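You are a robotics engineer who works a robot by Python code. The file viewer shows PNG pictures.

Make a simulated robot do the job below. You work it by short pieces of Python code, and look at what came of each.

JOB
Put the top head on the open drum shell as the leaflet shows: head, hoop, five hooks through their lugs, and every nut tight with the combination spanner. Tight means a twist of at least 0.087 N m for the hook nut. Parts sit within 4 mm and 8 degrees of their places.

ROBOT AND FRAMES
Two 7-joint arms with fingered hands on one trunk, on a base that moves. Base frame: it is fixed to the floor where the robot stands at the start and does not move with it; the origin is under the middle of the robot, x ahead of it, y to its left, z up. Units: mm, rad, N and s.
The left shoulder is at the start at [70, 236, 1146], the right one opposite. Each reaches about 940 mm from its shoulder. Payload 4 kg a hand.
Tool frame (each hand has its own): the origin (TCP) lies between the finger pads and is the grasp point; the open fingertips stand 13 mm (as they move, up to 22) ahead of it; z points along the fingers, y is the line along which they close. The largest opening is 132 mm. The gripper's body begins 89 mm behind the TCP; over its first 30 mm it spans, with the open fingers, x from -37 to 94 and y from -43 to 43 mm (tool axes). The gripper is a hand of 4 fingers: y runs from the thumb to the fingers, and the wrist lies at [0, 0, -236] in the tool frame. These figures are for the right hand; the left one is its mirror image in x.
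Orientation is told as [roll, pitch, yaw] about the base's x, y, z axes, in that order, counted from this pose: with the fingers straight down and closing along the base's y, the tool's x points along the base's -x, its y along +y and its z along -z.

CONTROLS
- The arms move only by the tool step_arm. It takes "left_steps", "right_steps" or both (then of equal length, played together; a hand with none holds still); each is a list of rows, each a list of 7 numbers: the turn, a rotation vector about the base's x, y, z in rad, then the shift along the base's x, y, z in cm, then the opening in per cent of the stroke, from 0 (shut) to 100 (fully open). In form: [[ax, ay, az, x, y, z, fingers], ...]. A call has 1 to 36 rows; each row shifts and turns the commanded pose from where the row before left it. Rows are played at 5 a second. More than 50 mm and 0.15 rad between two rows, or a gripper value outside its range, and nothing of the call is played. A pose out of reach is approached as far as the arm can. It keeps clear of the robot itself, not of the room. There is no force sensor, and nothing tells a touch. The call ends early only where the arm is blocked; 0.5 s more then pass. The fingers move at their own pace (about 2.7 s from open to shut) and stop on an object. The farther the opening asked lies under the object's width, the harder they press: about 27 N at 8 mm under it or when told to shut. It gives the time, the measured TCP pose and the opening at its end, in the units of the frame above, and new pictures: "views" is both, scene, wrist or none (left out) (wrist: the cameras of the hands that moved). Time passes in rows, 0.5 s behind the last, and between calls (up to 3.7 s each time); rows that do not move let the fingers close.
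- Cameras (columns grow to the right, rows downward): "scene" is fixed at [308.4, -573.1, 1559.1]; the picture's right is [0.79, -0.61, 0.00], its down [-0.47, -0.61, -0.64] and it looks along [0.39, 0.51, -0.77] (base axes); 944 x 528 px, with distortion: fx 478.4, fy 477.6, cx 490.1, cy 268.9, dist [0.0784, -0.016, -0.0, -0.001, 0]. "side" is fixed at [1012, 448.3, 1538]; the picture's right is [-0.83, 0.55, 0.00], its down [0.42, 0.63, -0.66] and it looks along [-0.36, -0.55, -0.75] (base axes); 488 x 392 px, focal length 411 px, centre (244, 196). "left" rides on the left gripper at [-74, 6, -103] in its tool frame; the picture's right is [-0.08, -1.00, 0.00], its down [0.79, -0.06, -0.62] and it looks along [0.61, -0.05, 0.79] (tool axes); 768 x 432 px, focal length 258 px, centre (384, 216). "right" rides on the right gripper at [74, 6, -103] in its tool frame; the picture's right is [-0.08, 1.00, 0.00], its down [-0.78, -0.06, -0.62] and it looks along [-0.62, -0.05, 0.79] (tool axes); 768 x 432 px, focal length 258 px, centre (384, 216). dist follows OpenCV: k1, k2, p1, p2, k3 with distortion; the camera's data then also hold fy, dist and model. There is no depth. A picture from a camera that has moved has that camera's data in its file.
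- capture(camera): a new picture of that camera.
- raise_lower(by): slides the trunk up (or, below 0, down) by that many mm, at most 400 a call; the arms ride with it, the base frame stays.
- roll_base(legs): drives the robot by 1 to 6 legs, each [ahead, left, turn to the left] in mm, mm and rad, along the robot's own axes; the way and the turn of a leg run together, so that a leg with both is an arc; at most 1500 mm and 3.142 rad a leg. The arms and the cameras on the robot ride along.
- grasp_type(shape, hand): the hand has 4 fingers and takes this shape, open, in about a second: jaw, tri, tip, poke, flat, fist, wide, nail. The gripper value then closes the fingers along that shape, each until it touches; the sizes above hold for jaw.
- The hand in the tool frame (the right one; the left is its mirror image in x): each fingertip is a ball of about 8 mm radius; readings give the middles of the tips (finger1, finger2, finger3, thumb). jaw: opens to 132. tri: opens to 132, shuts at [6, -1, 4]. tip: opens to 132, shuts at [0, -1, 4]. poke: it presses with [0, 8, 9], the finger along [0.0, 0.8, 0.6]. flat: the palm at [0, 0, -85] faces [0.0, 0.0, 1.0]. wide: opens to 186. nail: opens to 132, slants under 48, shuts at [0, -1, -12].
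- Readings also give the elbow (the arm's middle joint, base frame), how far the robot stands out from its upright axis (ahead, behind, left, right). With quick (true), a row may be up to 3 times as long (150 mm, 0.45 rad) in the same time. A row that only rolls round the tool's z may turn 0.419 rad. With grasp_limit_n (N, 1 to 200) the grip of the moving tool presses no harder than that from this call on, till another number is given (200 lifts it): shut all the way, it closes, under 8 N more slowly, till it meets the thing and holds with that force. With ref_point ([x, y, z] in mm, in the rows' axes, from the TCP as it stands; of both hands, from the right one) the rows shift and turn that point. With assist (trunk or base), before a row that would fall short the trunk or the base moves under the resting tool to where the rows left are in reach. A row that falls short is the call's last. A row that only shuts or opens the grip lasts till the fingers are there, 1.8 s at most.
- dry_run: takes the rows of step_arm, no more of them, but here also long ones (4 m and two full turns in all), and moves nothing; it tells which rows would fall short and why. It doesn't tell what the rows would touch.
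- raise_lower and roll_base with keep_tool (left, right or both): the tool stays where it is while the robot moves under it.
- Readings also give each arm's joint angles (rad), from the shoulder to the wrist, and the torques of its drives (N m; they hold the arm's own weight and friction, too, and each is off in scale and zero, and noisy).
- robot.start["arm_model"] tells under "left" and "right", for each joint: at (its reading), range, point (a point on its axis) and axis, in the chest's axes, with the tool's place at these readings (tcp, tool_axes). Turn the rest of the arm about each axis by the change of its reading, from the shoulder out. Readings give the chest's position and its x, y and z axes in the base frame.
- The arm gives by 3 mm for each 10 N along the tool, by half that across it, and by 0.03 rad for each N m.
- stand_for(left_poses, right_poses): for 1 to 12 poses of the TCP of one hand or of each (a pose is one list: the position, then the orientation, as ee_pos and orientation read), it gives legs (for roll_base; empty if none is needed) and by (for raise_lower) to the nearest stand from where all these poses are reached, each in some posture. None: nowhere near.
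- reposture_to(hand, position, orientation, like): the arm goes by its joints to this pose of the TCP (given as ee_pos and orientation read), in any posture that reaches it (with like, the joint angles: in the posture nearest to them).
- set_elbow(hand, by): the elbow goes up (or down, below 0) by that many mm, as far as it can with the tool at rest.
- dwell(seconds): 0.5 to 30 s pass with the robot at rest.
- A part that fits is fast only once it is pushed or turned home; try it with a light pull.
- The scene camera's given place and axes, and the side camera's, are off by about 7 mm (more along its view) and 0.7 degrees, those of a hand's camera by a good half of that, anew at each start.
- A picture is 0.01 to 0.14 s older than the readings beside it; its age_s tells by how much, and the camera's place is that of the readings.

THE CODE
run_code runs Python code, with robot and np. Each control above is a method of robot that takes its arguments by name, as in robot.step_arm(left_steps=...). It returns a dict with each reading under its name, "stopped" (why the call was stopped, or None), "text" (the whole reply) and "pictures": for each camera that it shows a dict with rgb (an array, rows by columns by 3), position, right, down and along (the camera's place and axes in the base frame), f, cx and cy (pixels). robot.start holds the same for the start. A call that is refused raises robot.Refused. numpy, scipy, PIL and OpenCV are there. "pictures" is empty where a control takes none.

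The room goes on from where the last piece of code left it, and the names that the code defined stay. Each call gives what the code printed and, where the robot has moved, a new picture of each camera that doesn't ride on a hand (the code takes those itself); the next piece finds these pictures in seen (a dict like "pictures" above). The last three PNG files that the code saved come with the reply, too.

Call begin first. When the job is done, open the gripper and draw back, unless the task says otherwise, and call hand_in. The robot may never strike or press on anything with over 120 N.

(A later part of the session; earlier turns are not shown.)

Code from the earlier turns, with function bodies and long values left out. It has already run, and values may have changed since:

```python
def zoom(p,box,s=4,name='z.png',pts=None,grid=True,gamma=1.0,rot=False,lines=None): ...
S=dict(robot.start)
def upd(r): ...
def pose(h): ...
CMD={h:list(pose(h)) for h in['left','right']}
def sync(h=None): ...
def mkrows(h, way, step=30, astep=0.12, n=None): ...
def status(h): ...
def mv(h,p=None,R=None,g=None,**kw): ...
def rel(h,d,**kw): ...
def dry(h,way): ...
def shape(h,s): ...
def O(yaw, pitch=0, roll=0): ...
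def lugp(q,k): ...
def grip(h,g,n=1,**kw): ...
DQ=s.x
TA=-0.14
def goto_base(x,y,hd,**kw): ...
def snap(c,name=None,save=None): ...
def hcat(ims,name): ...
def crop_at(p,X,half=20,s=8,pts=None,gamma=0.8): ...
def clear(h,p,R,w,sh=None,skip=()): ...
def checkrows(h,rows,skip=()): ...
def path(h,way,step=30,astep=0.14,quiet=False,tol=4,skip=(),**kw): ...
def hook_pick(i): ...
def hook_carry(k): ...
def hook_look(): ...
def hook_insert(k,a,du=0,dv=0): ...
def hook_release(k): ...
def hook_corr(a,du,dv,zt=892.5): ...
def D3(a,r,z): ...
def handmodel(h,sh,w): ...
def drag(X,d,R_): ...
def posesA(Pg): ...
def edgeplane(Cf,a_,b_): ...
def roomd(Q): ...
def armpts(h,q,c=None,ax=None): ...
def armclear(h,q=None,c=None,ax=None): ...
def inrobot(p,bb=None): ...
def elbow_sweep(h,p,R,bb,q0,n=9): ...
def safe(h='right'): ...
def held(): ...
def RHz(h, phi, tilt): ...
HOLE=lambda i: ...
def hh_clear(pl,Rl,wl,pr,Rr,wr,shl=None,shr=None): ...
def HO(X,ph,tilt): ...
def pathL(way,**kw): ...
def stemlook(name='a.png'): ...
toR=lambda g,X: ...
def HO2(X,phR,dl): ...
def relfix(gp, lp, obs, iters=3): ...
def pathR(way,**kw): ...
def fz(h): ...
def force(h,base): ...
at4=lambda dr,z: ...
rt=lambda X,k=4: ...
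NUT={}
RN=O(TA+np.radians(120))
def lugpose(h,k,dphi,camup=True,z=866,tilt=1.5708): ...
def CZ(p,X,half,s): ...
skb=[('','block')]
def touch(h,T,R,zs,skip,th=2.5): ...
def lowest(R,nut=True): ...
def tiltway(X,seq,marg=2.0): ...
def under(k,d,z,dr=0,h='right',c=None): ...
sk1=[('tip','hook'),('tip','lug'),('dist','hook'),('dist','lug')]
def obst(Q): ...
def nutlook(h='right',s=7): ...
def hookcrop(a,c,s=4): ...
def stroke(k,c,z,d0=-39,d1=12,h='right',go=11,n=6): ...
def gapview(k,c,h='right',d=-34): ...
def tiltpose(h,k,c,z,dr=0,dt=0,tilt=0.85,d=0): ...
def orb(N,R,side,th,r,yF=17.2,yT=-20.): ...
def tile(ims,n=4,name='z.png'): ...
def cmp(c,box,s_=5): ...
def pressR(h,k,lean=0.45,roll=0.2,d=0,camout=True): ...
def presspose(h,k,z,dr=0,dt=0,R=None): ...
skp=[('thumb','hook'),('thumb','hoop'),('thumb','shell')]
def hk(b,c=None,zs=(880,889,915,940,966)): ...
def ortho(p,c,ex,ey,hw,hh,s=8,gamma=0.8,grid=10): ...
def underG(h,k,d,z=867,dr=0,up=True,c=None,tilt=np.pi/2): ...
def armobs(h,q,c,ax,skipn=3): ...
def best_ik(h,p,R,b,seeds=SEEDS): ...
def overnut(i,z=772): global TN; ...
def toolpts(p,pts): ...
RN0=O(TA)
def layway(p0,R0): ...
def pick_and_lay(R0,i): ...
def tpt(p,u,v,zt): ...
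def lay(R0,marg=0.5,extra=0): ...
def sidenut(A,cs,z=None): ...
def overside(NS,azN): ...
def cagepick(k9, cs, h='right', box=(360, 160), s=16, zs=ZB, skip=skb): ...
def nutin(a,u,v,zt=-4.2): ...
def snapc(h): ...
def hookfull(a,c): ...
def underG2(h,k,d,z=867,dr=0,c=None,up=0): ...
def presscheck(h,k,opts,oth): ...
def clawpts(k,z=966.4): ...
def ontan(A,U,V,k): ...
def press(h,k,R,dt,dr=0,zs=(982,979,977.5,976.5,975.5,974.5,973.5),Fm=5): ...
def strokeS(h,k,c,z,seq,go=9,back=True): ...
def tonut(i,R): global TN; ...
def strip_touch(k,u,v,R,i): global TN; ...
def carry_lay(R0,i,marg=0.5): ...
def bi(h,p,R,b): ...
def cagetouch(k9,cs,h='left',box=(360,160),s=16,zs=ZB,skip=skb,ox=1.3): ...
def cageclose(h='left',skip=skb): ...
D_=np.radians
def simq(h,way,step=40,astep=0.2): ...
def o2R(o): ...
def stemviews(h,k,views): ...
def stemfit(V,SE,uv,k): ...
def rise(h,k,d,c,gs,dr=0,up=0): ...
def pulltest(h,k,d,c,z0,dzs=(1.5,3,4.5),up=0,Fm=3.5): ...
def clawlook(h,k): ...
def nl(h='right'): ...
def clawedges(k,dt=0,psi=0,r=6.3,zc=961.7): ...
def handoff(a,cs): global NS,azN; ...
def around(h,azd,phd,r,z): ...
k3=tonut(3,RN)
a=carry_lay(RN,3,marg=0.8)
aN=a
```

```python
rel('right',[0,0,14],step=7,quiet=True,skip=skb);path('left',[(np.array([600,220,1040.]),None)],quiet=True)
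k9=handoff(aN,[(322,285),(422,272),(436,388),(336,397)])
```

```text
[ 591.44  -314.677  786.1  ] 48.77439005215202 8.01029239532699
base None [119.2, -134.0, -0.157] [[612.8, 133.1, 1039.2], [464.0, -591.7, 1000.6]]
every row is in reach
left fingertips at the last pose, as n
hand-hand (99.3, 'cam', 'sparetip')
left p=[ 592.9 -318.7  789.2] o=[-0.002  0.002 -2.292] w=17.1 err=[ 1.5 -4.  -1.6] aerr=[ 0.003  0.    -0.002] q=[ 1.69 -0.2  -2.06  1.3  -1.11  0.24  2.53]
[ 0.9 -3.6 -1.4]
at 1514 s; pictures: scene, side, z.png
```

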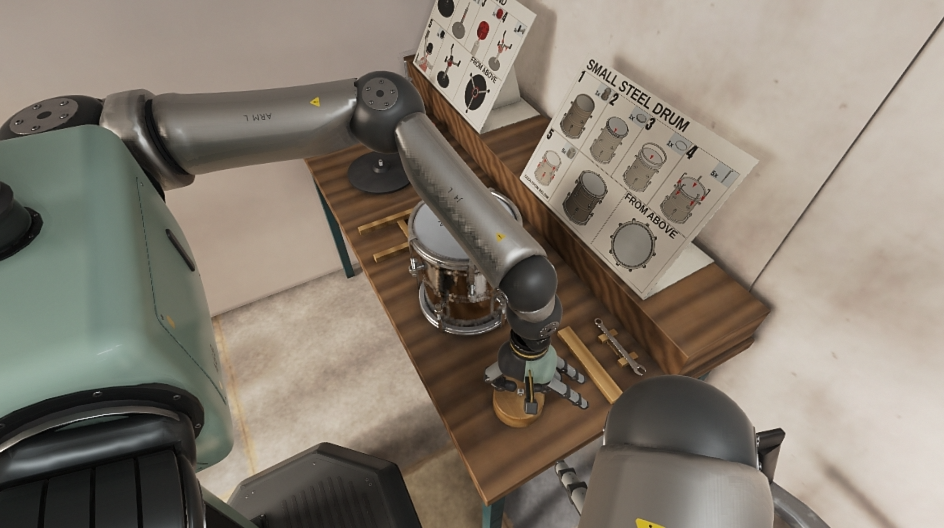

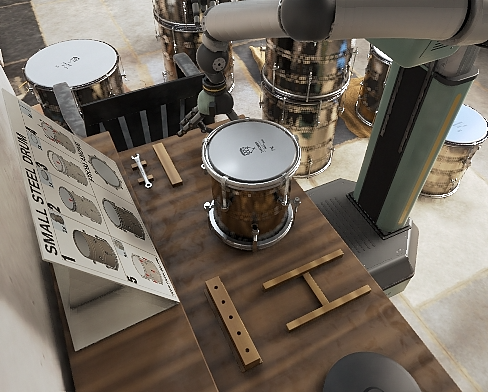

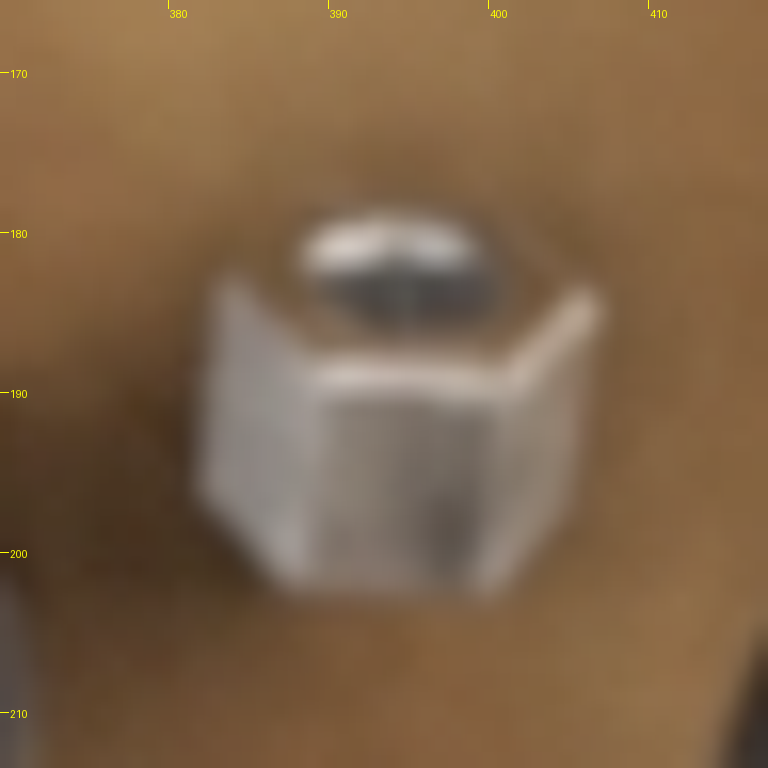

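```python
a=cagetouch(k9,[(313,366),(510,372),(492,599),(292,594)],box=(370,166),ox=0.5)
```

```text
tool [ 2.2 -1.2  3.6] [-1.648 -2.19 ] 8.436787901473599 6.1234994229323805
780.8 [ -0.5  -1.  780.2] [-0. -0. -0.]
776.8 [ -1.   -2.1 775.7] [ 0.8  1.  -1.2]
774.8 [ -0.8  -0.6 774.6] [-0.3  1.4  1.1]
773.3 [ -1.3  -2.  773.5] [0.  0.4 0.6]
772.3 [ -1.1  -1.2 772.9] [ 2.6 -1.1 -0.3]
771.3 [ -0.9  -1.2 772.8] [-0.3  1.3  4.4]
at 1518 s; pictures: scene, side, z.png
```

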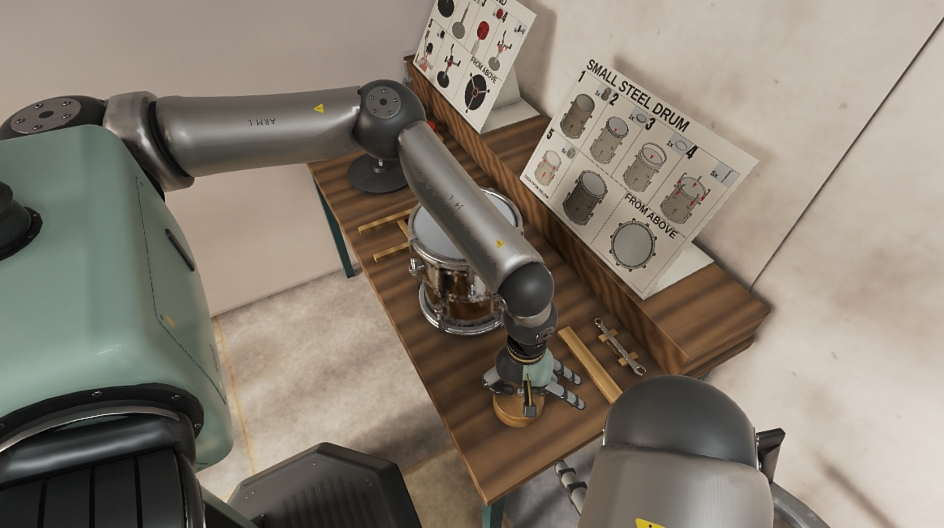

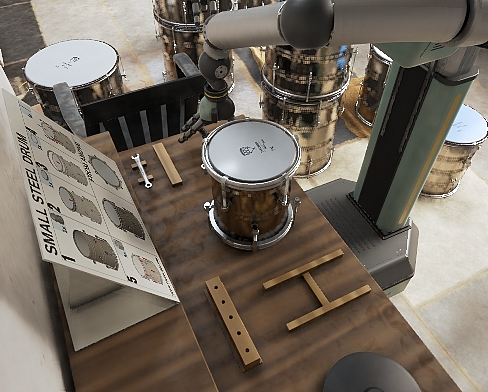

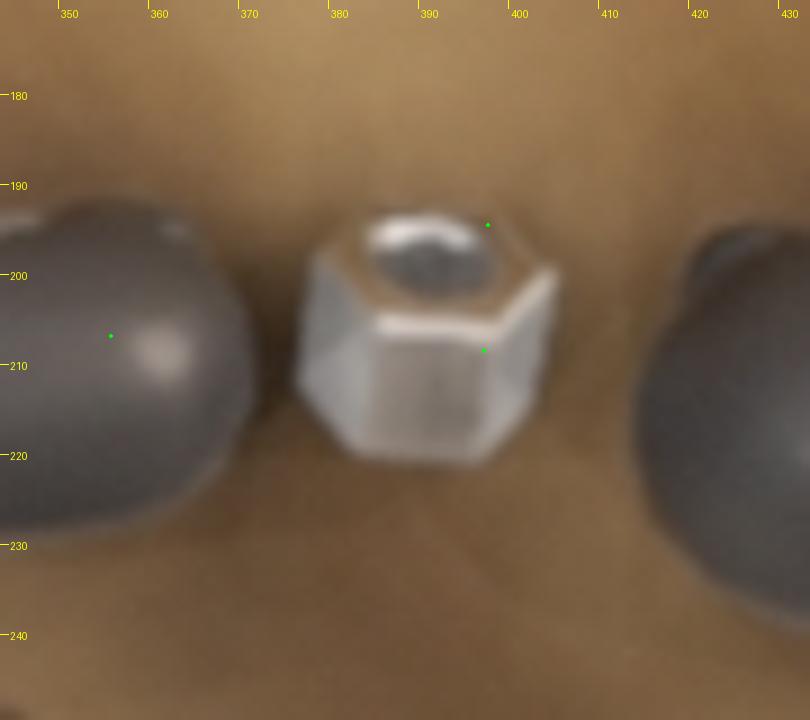

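```python
p0,Rc=CMD['left'];sh_=2.0*Rc[:,1]+0.6*Rc[:,0]
path('left',[(p0+[0,0,3.5],Rc),(p0+[0,0,3.5]+sh_,Rc),(p0+[0,0,0.5]+sh_,Rc)],step=3,quiet=True,skip=skb)
a=cageclose()
NC=np.array([-0.6,-1.3,-4.2])
for d,up in[(48,0),(42,0),(36,0),(32,3),(28,5),(24,6),(20,6),(16,6)]:print(d,up,clear('left',*underG2('left',3,d,870.5,0,None,up),3,skip=sk1))
for b in[(220,150,0,1190),(200,100,-0.1,1190),(230,200,-0.14,1190)]:
    print(b)
    for d,up in[(47,0),(32,3),(22,6)]:print('  L',d,bi('left',*underG2('left',3,d,870,0,None,up),b))
    print('  R press',bi('right',*presspose('right',3,976,R=pressR('right',3,.75,.1,0,False)),b))
```

```text
8.7 [[0.1, 10.3, -12.0], [-0.7, -13.9, -13.0]]
3.6 [[-0.1, 8.6, -10.8], [0.1, -13.4, -12.9]]
3.6
48 0 (1.9, 'thumbdist', 'shell')
42 0 (5.3, 'thumbdist', 'shell')
36 0 (0.8, 'wrist', 'shelf')
32 3 (2.4, 'wrist', 'shelf')
28 5 (8.1, 'wrist', 'shelf')
24 6 (11.9, 'thumbtip', 'shell')
20 6 (12.7, 'thumbtip', 'shell')
16 6 (3.9, 'body', 'leaflet')
(220, 150, 0, 1190)
  L 47 (0.49, 7, (42, 'rack'), [1.1, 0.2, -1.6, 1.0, -0.2, 1.1, 2.5])
  L 32 (0.36, 2, (25, 'shelf'), [1.2, -0.0, -1.8, 0.6, -0.2, 1.5, 2.5])
  L 22 None
  R press (0.1, 4, (54, 'shell'), [1.5, 1.1, -1.4, 2.4, -1.1, -0.4, 0.7])
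(200, 100, -0.1, 1190)
  L 47 (0.47, 7, (42, 'rack'), [1.1, 0.5, -1.6, 1.1, -0.1, 1.1, 2.5])
  L 32 (0.53, 7, (25, 'shelf'), [1.2, 0.2, -1.8, 0.8, -0.2, 1.5, 2.5])
  L 22 (0.24, 6, (13, 'shelf'), [1.2, 0.0, -2.0, 0.4, -0.1, 1.8, 2.5])
  R press (0.27, 4, (54, 'shell'), [1.5, 0.8, -1.4, 2.2, -1.1, -0.4, 0.8])
(230, 200, -0.14, 1190)
  L 47 (0.46, 7, (42, 'rack'), [1.0, 0.4, -1.6, 1.2, -0.1, 0.9, 2.5])
  L 32 (0.52, 7, (25, 'shelf'), [1.2, 0.2, -1.8, 0.8, -0.2, 1.3, 2.5])
  L 22 (0.32, 2, (13, 'shelf'), [1.2, -0.1, -1.9, 0.4, -0.2, 1.6, 2.5])
  R press (0.19, 4, (54, 'shell'), [1.4, 1.1, -1.3, 2.3, -1.0, -0.3, 0.5])
at 1535 s; pictures: scene, side, z.png
```

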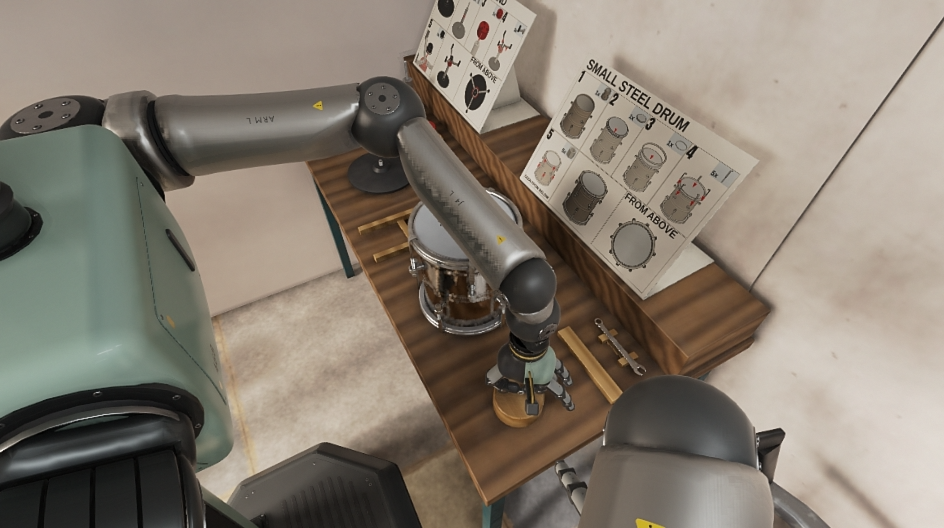

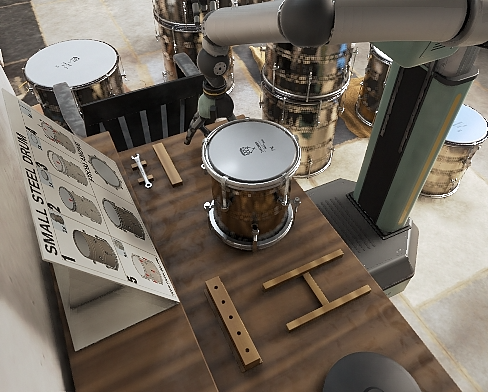

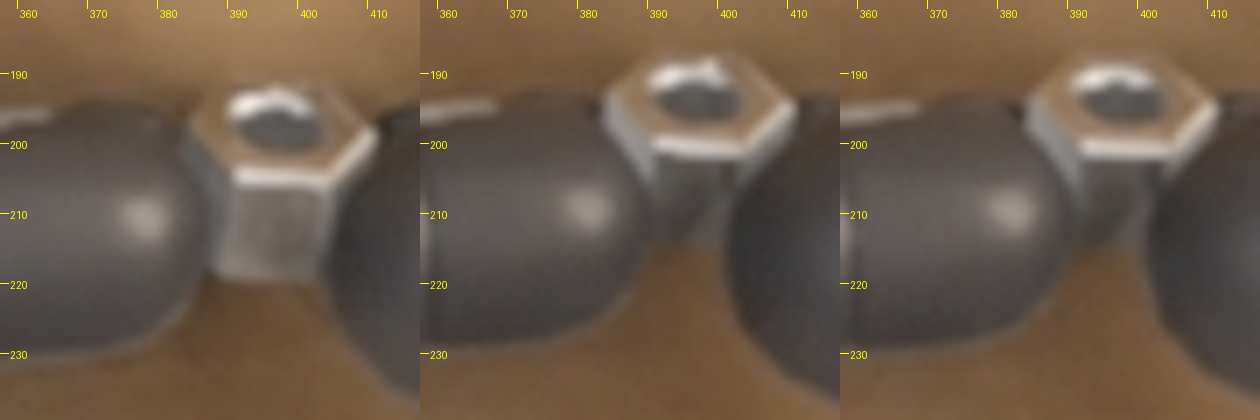

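```python
NC=nutin(a,397.6,192.6);print(NC)
p0=CMD['left'][0]
pathL([(p0+[0,0,40],None),(np.array([570,-270,930.]),None),(np.array([550,-150,1020.]),O(D_(228))),(np.array([600,-60,1030.]),O(D_(232)))],step=25,astep=0.13)
goto_base(215,110,-0.1);print(S['left_grip_width'],S['stands out'])
wayL=[(np.array([730,130,1000.]),O(D_(236))),(np.array([750,90,960.]),RHz('left',D_(244),0.4)),(np.array([760,60,910.]),RHz('left',D_(250),0.8)),(np.array([765,35,875.]),RHz('left',D_(253),1.26)),underG2('left',3,48,860,30)]
tx=dry('left',wayL+[underG2('left',3,47,870,0),underG2('left',3,32,870,0,None,4),underG2('left',3,20,870,0,None,6)]);print(tx[:300]);rows,e=mkrows('left',wayL,25,0.13);print(checkrows('left',rows),len(rows),simq('left',wayL))
```

```text
[-0.81  -1.599 -4.2  ]
hand-hand (112.2, 'cam', 'sparetip')
left p=[ 598.6  -60.4 1030.4] o=[-0.001  0.005 -2.236] w=3.6 err=[-1.4 -0.4  0.4] aerr=[ 0.005 -0.002 -0.002] q=[ 2.31  0.55 -2.03  2.02 -1.26  0.53  2.47]
base None [215.4, 110.8, -0.095] [[689.9, 210.5, 1030.7], [581.7, -329.3, 998.9]]
3.6 [561.0, 288.0, 466.0, 631.0]
every row is in reach
left fingertips at the last pose, as now bent (base frame): [[805.0, -83.0, 892.0], [764.0, -20.0, 870.0], [809.0, -81.0, 846.0], [750.0, -4.0, 870.0]]
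(7.0, 'box', 'rack', 18) 19 ((0.31, 5, 0), (31, 'rack', 20), array([ 1.05,  0.48, -1.62,  1.11, -0.14,  1.11,  2.47]))
at 1542 s; pictures: scene, side
```

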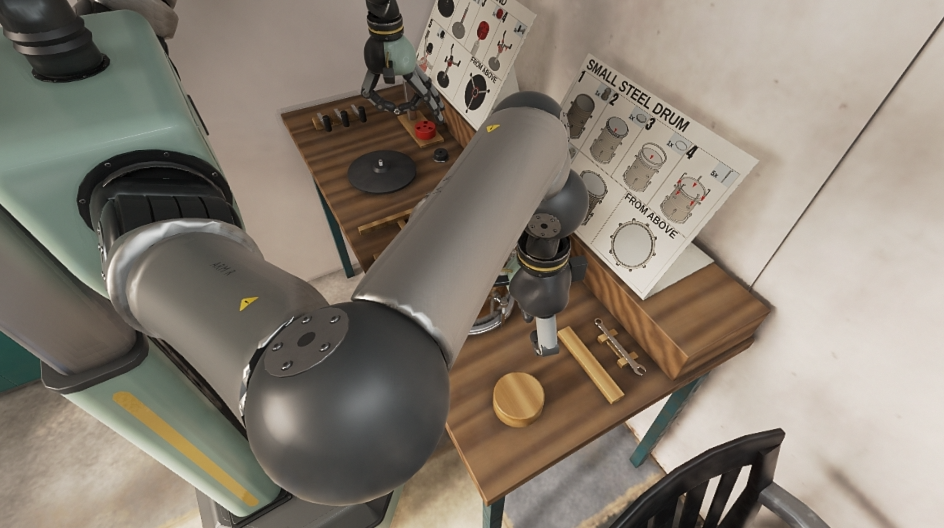

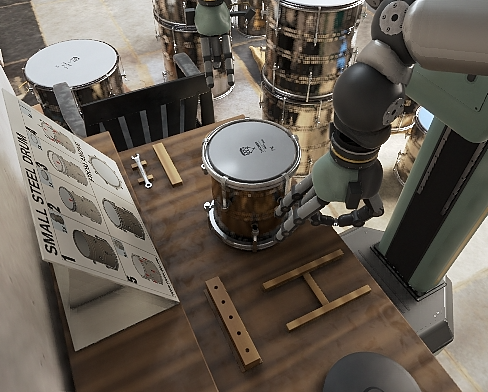

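```python
wayL[-1]=underG2('left',3,48,863,30)
pathL(wayL,step=25,astep=0.13)
shape('right','tip');grip('right',24,3,grasp_limit_n=200)
presscheck('right',3,[(0,False,.75),(10,False,.75),(-10,False,.75)],[underG2('left',3,d,870,0,None,up) for d,up in((47,0),(20,6))])
RP3=pressR('right',3,lean=0.75,roll=0.1,d=5,camout=False)
way=[(np.array([640,-200,1060.]),O(D_(15))),presspose('right',3,1040,dr=-30,R=RP3),presspose('right',3,1025,R=RP3)]
print(dry('right',way+[presspose('right',3,970,R=RP3)])[:100],simq('right',way))
pathR(way,step=35,skip=skp);upd(robot.dwell(seconds=0.5));a1=snap('right')
pathR([presspose('right',3,988,R=RP3)],step=15,skip=skp);upd(robot.dwell(seconds=0.5));a=snap('right',save='r.png');print(np.round(a['tp']-CMD['right'][0],1),np.round(a1['tp']-presspose('right',3,1025,R=RP3)[0],1))
hcat([crop_at(a1,clawpts(3)[2],24,14,gamma=0.7,pts=clawedges(3,r=7.2,zc=960)),crop_at(a,clawpts(3)[2]+[0,0,8],45,9,gamma=0.7,pts=clawedges(3,r=7.2,zc=960))],'z.png')
```

```text
hand-hand (285.7, 'cam', 'sparetip')
clr (9.5, 'box', 'rack', 18)
left p=[761.9   5.8 861.5] o=[-1.926 -1.567  0.053] w=3.3 err=[ 0.6 -0.3 -0.7] aerr=[-0.     0.004 -0.002] q=[ 1.04  0.49 -1.57  1.14 -0.22  1.09  2.43]
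0 False 0.75 [ 2.03  0.79 -2.04  2.31 -0.72 -0.38  0.83] 0.21 4 (66.7, 'cam', 'fintip') (8.7, 'fintip', 'hoop')
10 False 0.75 [ 2.01  0.88 -2.03  2.27 -0.64 -0.23  0.57] 0.24 4 (74.9, 'cam', 'fintip') (6.7, 'fintip', 'hoop')
-10 False 0.75 [ 2.08  0.66 -2.05  2.32 -0.83 -0.48  1.15] 0.19 4 (59.0, 'cam', 'fintip') (13.0, 'fintip', 'hoop')
every row is in reach
right fingertips at the last pose, as now bent (base frame): [[654.0, 70.0, 97 ((0.03, 5, 0), (103, 'shell', 24), array([ 2.14,  0.84, -2.  ,  2.3 , -0.74, -0.19,  0.78]))
hand-hand (119.9, 'cam', 'fintip')
right p=[ 729.    -0.4 1029.7] o=[ 0.1   -0.747  0.523] w=32.2 err=[0.  1.4 0.2] aerr=[-0.001  0.003  0.003] q=[ 2.23  0.81 -2.1   2.31 -0.67 -0.19  0.81]
hand-hand (102.1, 'cam', 'fintip')
right p=[730.2   0.4 995.7] o=[ 0.1   -0.747  0.521] w=32.2 err=[1.2 2.2 3.2] aerr=[-0.001  0.003  0.001] q=[ 2.14  0.8  -2.13  2.31 -0.63 -0.27  0.75]
[0.6 2.  3.3] [0.4 1.9 1.2]
at 1557 s; pictures: scene, side, r.png, z.png
```

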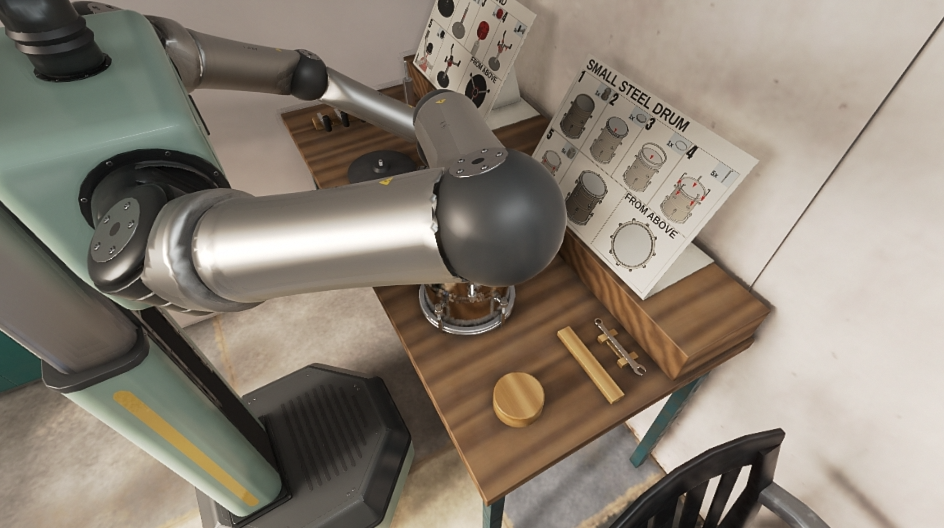

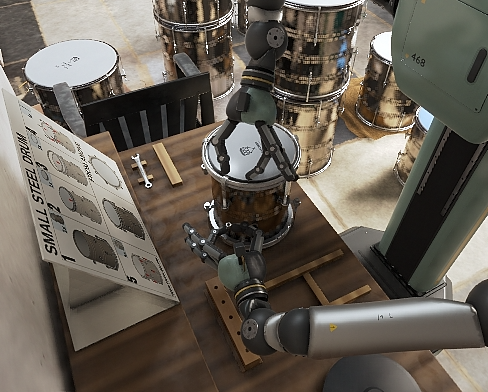

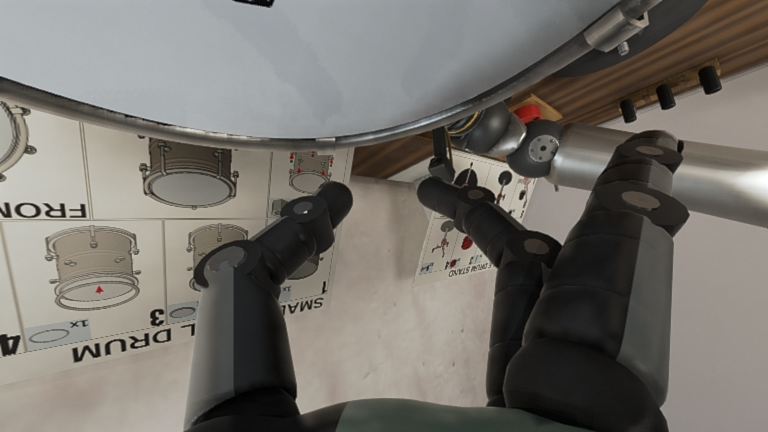

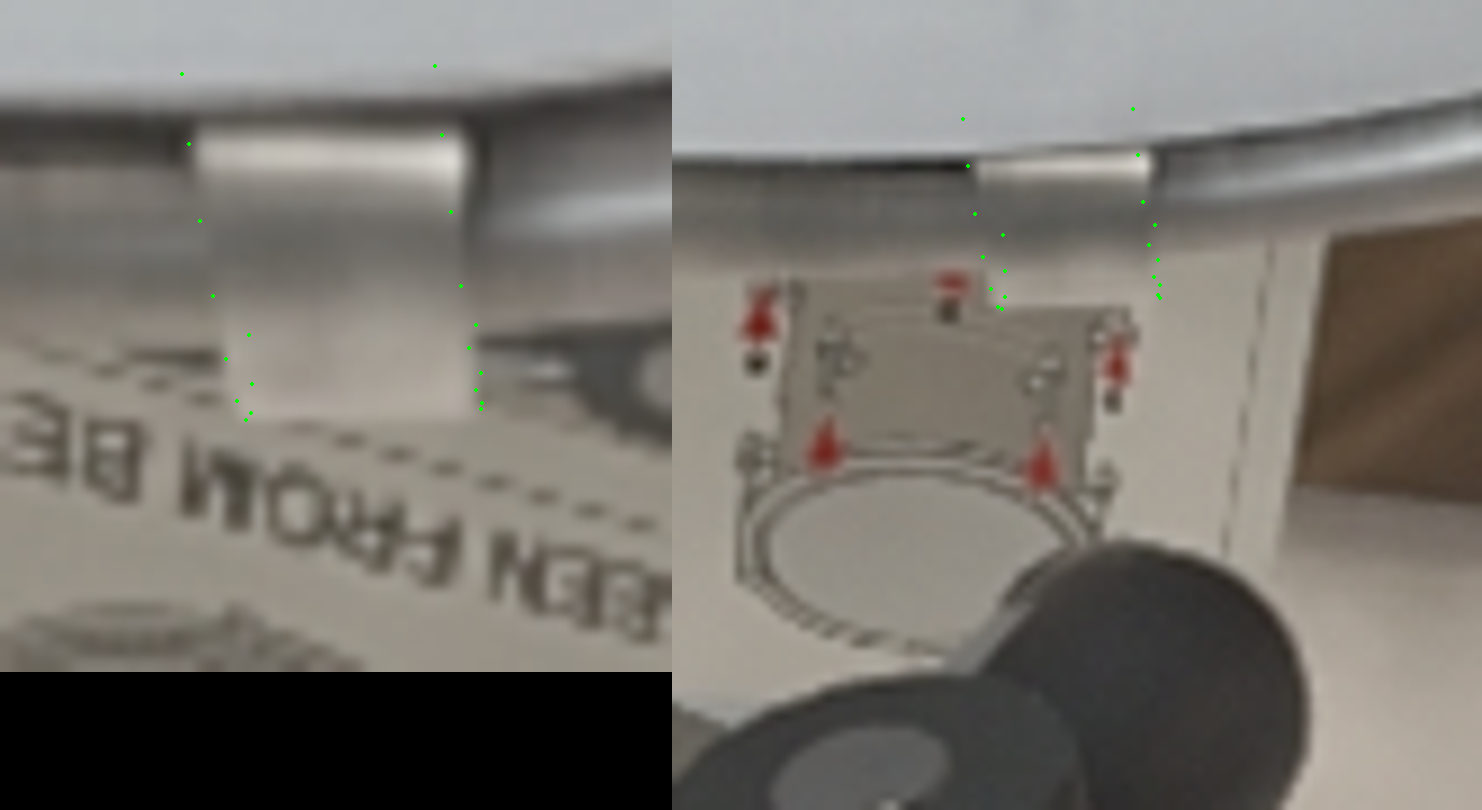

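```python
ZS=(981,978,976,974.5,973,972,971,970,969,968)
a,z3=press('right',3,RP3,-1.4,-0.3,zs=ZS,Fm=9.5)
import os;os.replace('z.png','y.png')
def stemviews(h,k,views):
    V=[]
    for d,dr,z,up in views:
        mv(h,*underG2(h,k,d,z,dr,None,up),step=10,astep=0.1,quiet=True,skip=sk1);upd(robot.dwell(seconds=0.5));V.append(snapc(h));print(np.round(V[-1]['meas']['tp']-V[-1]['tp'],1),S[h+'_grip_width'],np.round(S[h+'_joint angles'],2))
    SE=lugp(DQ,k)-[0,0,17];hcat([crop_at(s['meas'],SE,18,10,pts=[SE],gamma=0.7) for s in V],'z.png');return V,SE
V,SE=stemviews('left',3,[(40,20,862,6),(26,18,862,8),(58,24,862,2),(46,10,862,0)])
```

```text
981 [-0. -0. -0.] [0.5 2.3 2.9]
978 [ 1.7  2.2 -2. ] [0.  2.3 2.7]
976 [-0.8  0.2  1. ] [0.1 3.1 2.1]
974.5 [1.6 2.1 0.5] [-0.1  2.7  3.3]
973 [0.4 1.  4.1] [1.6 1.8 5. ]
972 [1.  0.9 4.1] [1.6 1.7 6.2]
971 [1.4 0.4 6.6] [1.2 2.5 6.8]
970 [1.3 2.  7.7] [0.6 2.4 8.2]
969 [-1.2 -0.4 10.8] [0.9 2.6 9.1]
[0.3 0.5 0.6] 3.6 [ 1.17  0.39 -1.71  1.02 -0.29  1.18  2.4 ]
[ 0.8  0.8 -2.3] 3.6 [ 1.25  0.1  -1.96  0.57 -0.25  1.6   2.38]
[ 0.4  0.3 -0.1] 3.6 [ 0.96  0.6  -1.5   1.37 -0.14  0.8   2.46]
[ 0.1  1.9 -0. ] 3.6 [ 1.05  0.44 -1.59  1.1  -0.22  1.1   2.42]
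at 1569 s; pictures: scene, side, y.png, z.png
```

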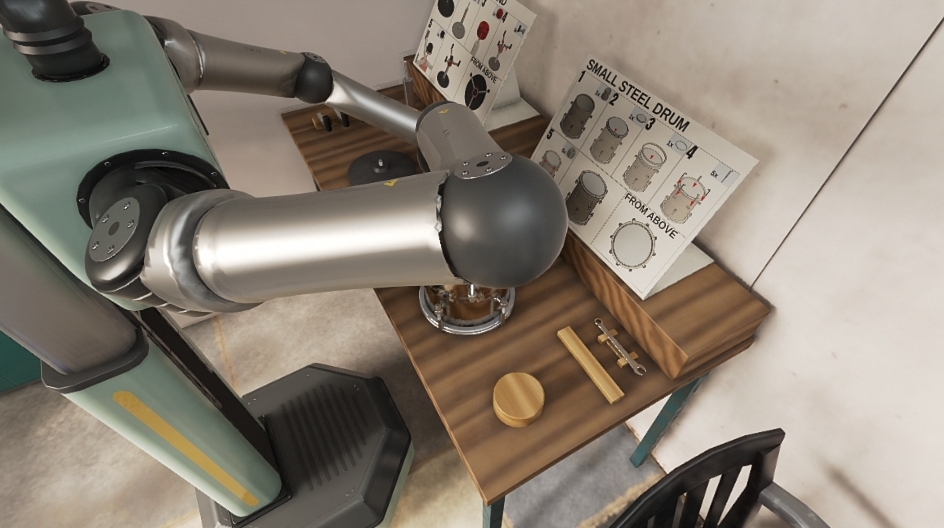

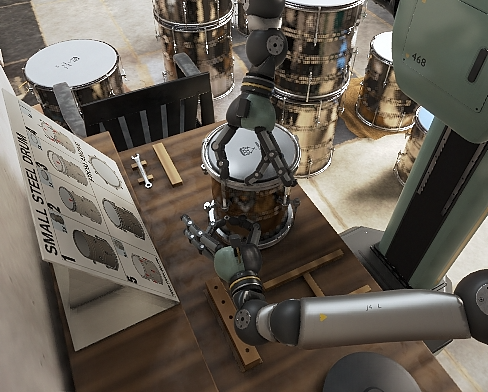

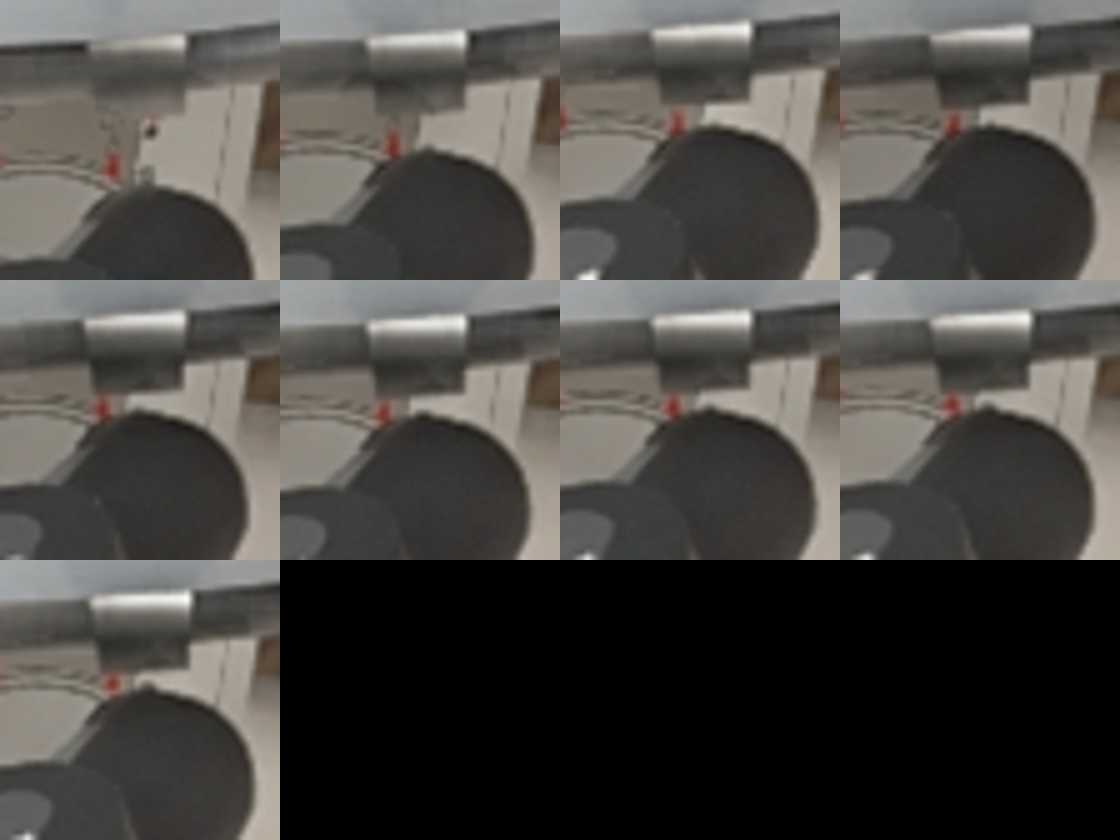

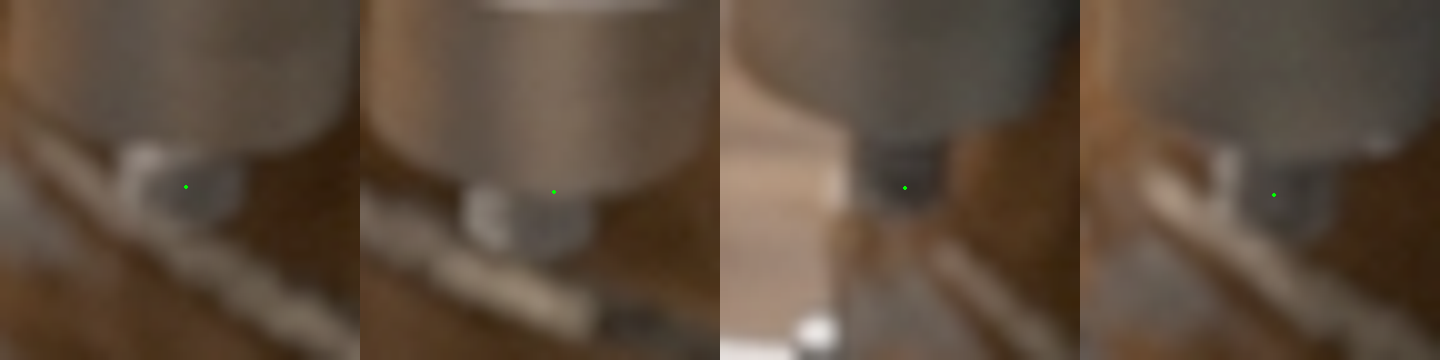

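```python
Xm,Xc=stemfit(V,SE,[(180,212),(167,234),(166,194),(193,215)],3);c3=Xc.copy()
a=rise('left',3,46,c3,(6,4,2.5,1.5))
```

```text
meas [752.8 -18.  872. ] [array([-0.8, -0.2]), array([ 1.4, -1.7]), array([0.4, 1.4]), array([-1.4,  0.3])] [  0.7   0.  -18.1]
cmd [752.3 -18.8 872.5] [array([-0.9, -2.5]), array([0.5, 1.9]), array([0.3, 0.2]), array([0.3, 0.5])] [  0.2  -0.7 -17.6]
[array([0.9, 1.5]), array([-0.6, -2.1]), array([ 0.3, -1. ]), array([ 0.2, -1.2])]
6 [-0.8  2.2  0.1] 3.6 [-0. -0. -0.]
4 [ 0.7  0.9 -0.7] 3.6 [-1.   0.3  0.1]
2.5 [ 0.8  0.4 -0.3] 3.6 [ 0.  -0.1  0.1]
1.5 [ 0.5  1.8 -0.9] 3.6 [-0.4 -1.2 -1.4]
at 1573 s; pictures: scene, side, z.png
```

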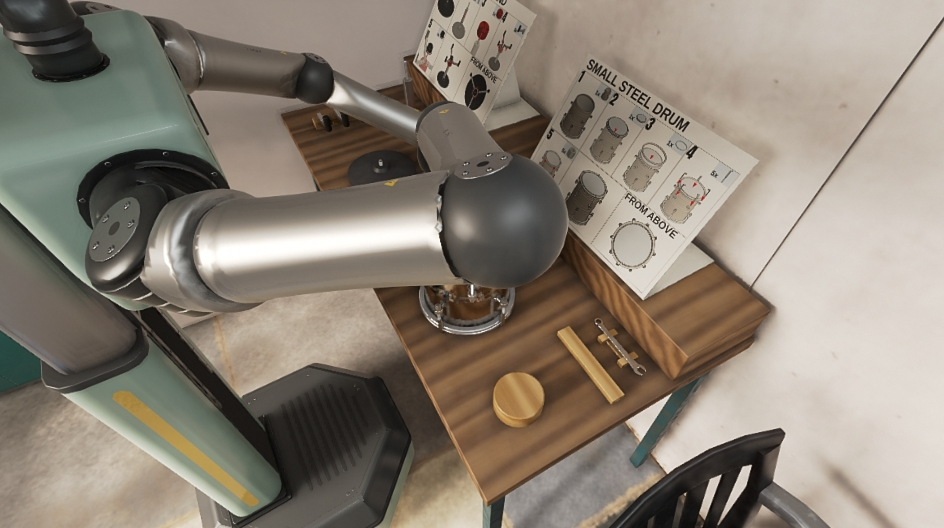

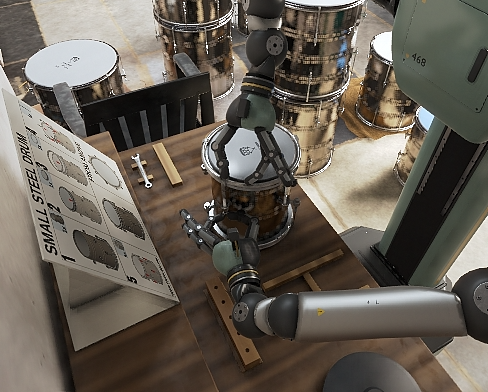

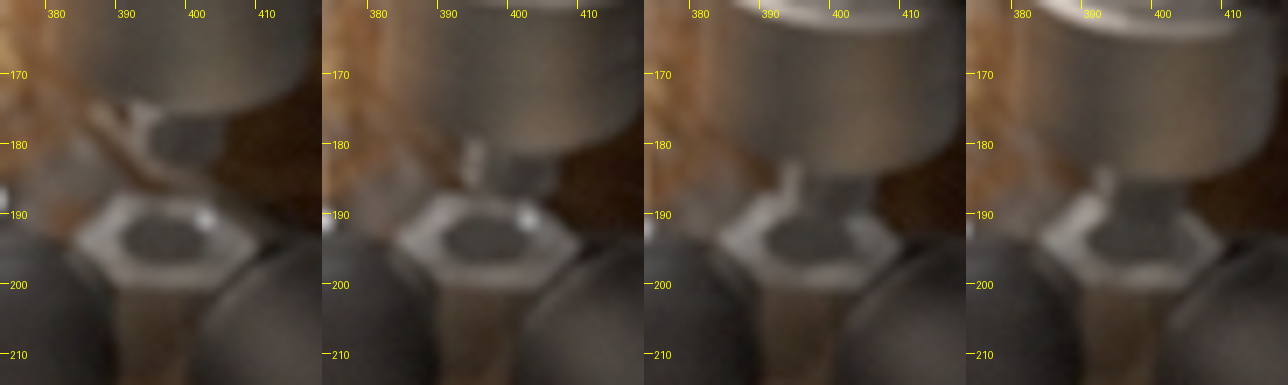

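```python
Rc=CMD['left'][1];c3b=c3+1.0*Rc[:,2]-0.3*Rc[:,1]+[0,0,0.4]
a=rise('left',3,47,c3b,(2,0.5,-1,-2,-2.8))
```

```text
2 [ 1.   0.9 -0.1] 3.6 [-0. -0. -0.]
0.5 [ 0.2  1.8 -1.2] 3.6 [ 2.1 -5.1 -2.3]
-1 [-0.   1.4 -1.3] 3.7 [ 1.8 -4.  -4.4]
-2 [-0.2  1.3 -1.9] 3.8 [ 3.6 -3.6 -2.9]
-2.8 [-1.3  0.4 -0.8] 3.9 [ 2.3 -3.9 -0.6]
at 1575 s; pictures: scene, side, z.png
```

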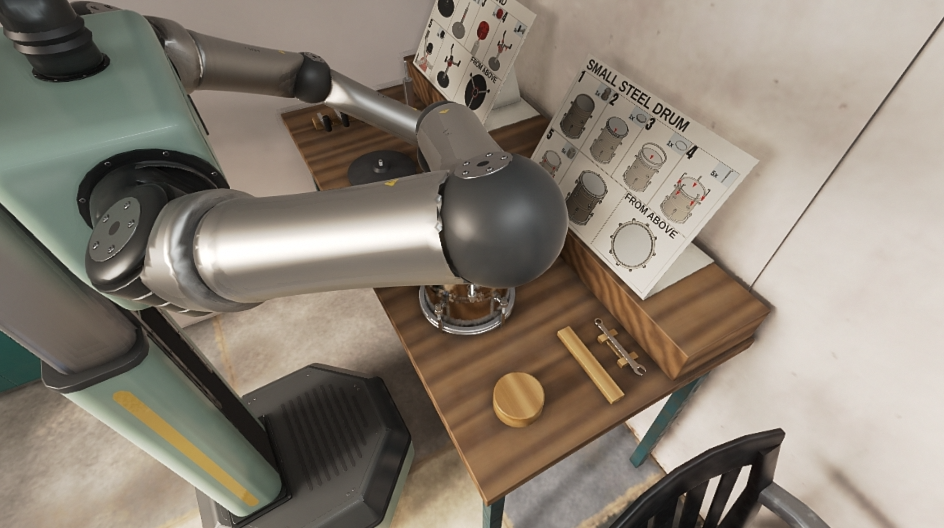

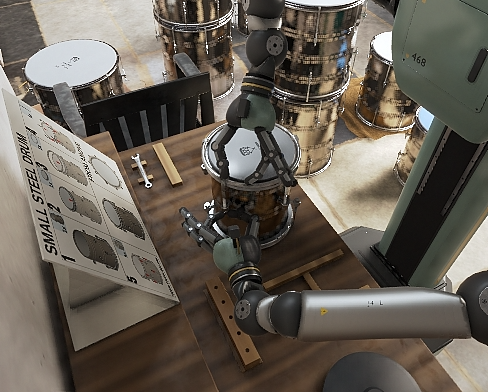

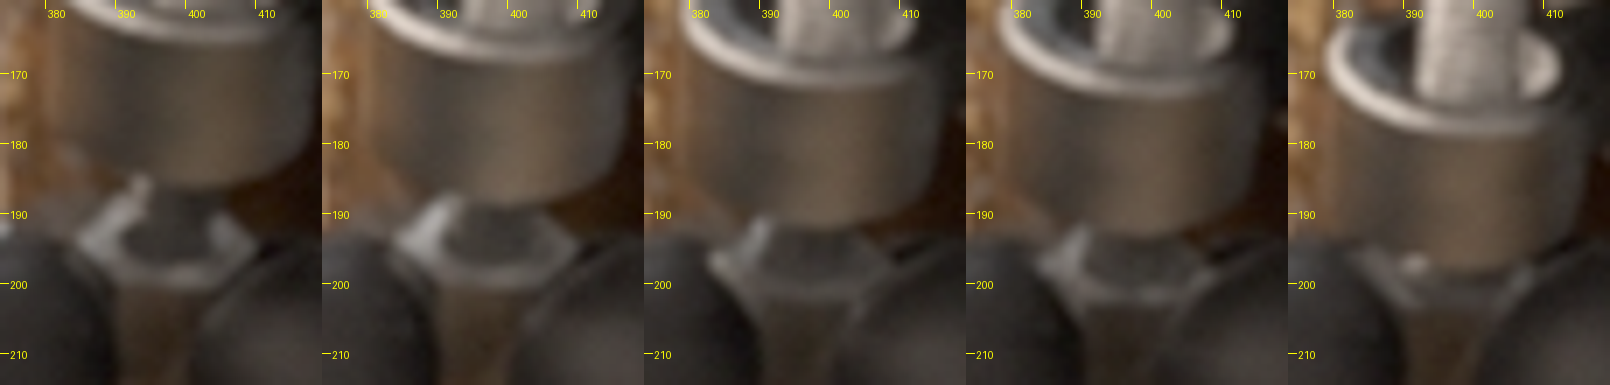

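```python
zN=c3b[2]-4+3.2
SEQ3=[(19,6.5),(24,6),(28,5.5),(32,4.5),(37,2.5),(42,0.5),(47,0)]
ims=[]
path('left',[underG2('left',3,d,zN,0,c3b,up) for d,up in SEQ3[::-1]],step=3,astep=0.07,quiet=True,skip=sk1,tol=0.5);ims.append(nl('left'));print(np.round(pose('left')[0]-CMD['left'][0],1))
path('left',[underG2('left',3,d,zN+0.5,0,c3b,up) for d,up in SEQ3],step=3,astep=0.05,quiet=True,skip=sk1,tol=0.5);ims.append(nl('left'));ims.append(clawlook('right',3));hcat(ims,'y.png')
a=pulltest('left',3,47,c3b,zN+0.5,(1.3,2.3,3.2),0,2.2)
```

```text
[ 2.1  0.8 -1.5]
0.3 [ 0.1  1.  -0. ] 2.7 [-0. -0. -0.]
1.3 [0.1 0.8 0.6] 2.7 [0.2 2.  2.2]
2.3 [0.5 0.9 0.9] 2.7 [2.2 0.  4.1]
at 1583 s; pictures: scene, side, y.png, z.png
```

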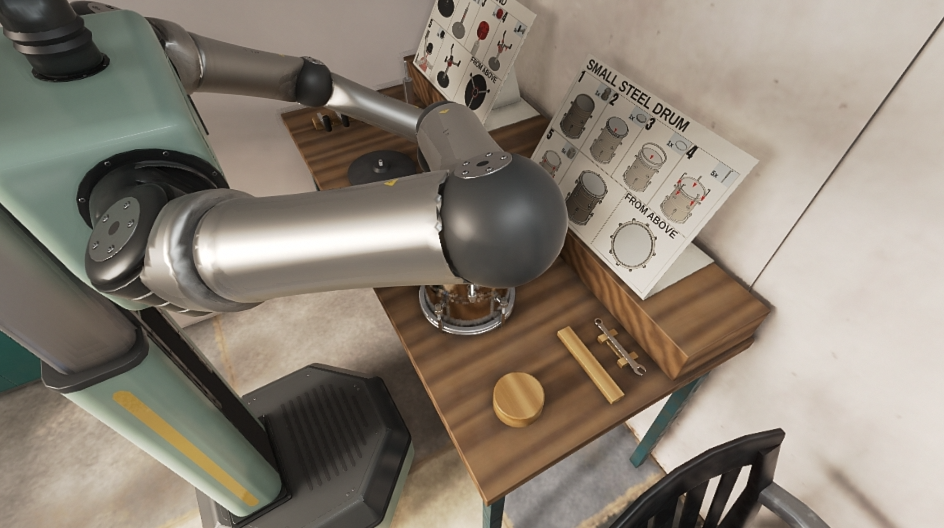

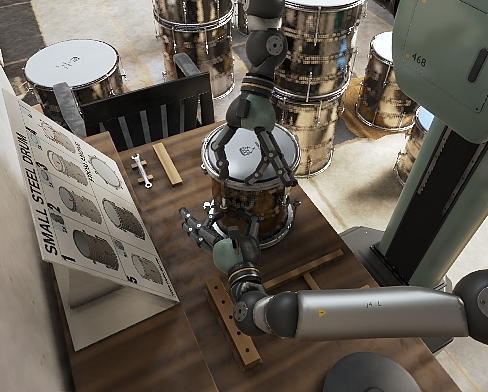

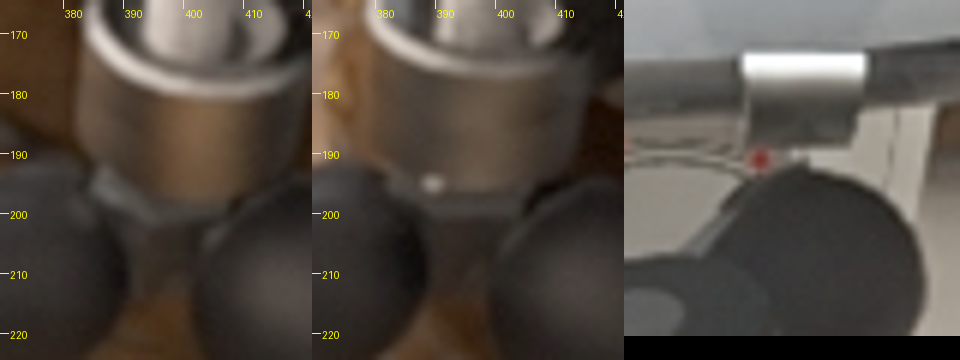

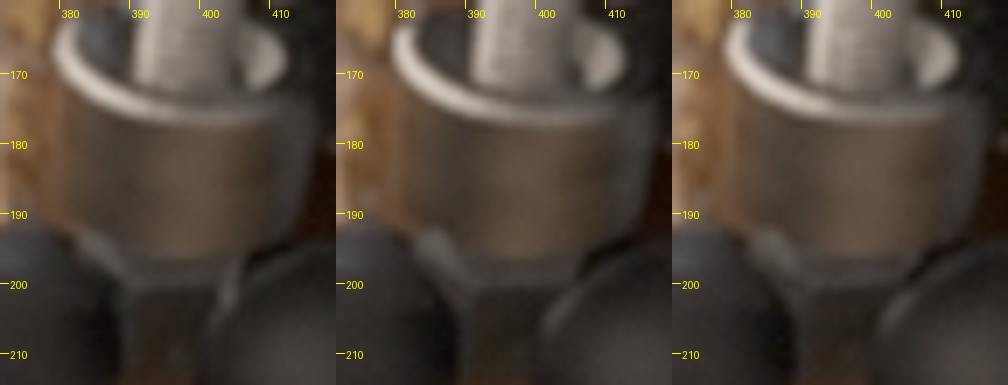

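```python
zS=zN-0.3
mv('left',*underG2('left',3,47,zS,0,c3b),step=2,quiet=True,skip=sk1,tol=0.5);grip('left',8,3);ims=[nl('left')]
path('left',[underG2('left',3,d,zS,0,c3b,up) for d,up in SEQ3[-2::-1]],step=3,astep=0.149,quiet=True,skip=sk1,tol=0.3);ims.append(nl('left'))
for i in range(4):
    strokeS('left',3,c3b,zS,SEQ3,go=8);ims.append(nl('left'))
ims.append(clawlook('right',3));tile(ims,4)
```

```text
REFUSED clearance (-0.1, 'thumbdist', 'shell', 7)
Traceback (most recent call last):
  File "code323", line 5, in <module>
    strokeS('left',3,c3b,zS,SEQ3,go=8);ims.append(nl('left'))
    ~~~~~~~^^^^^^^^^^^^^^^^^^^^^^^^^^^
  File "code271", line 5, in strokeS
    return path(h,way,step=50,astep=0.1499,quiet=True,skip=sk1+[('spare','low')],tol=0.3,grasp_limit_n=5)
  File "code63", line 67, in path
    if c[0]<tol:print('REFUSED clearance',c);raise Stop()
                                             ^^^^^^^^^^^^
Stop
at 1587 s; pictures: scene, side
```

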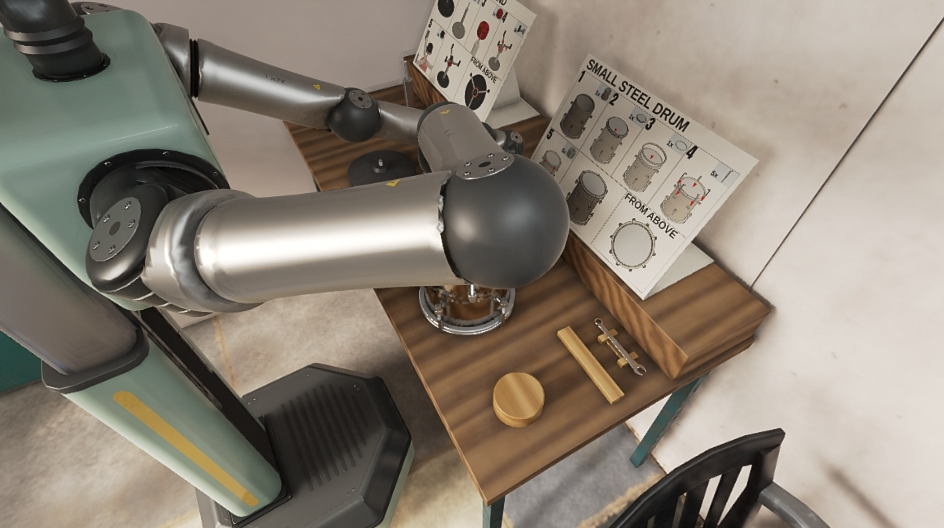

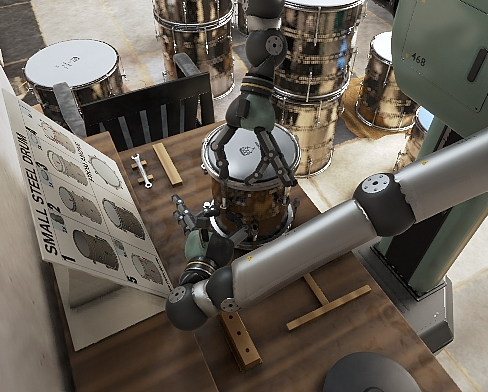

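```python
SEQ3=[(18,6.5),(24,6),(28,5.5),(32,4.5),(37,2.5),(42,0.5),(46,0)]
for i in range(4):
    strokeS('left',3,c3b,zS,SEQ3,go=8);ims.append(nl('left'))
ims.append(clawlook('right',3));tile(ims,4)
```

```text
at 1608 s; pictures: scene, side, z.png
```

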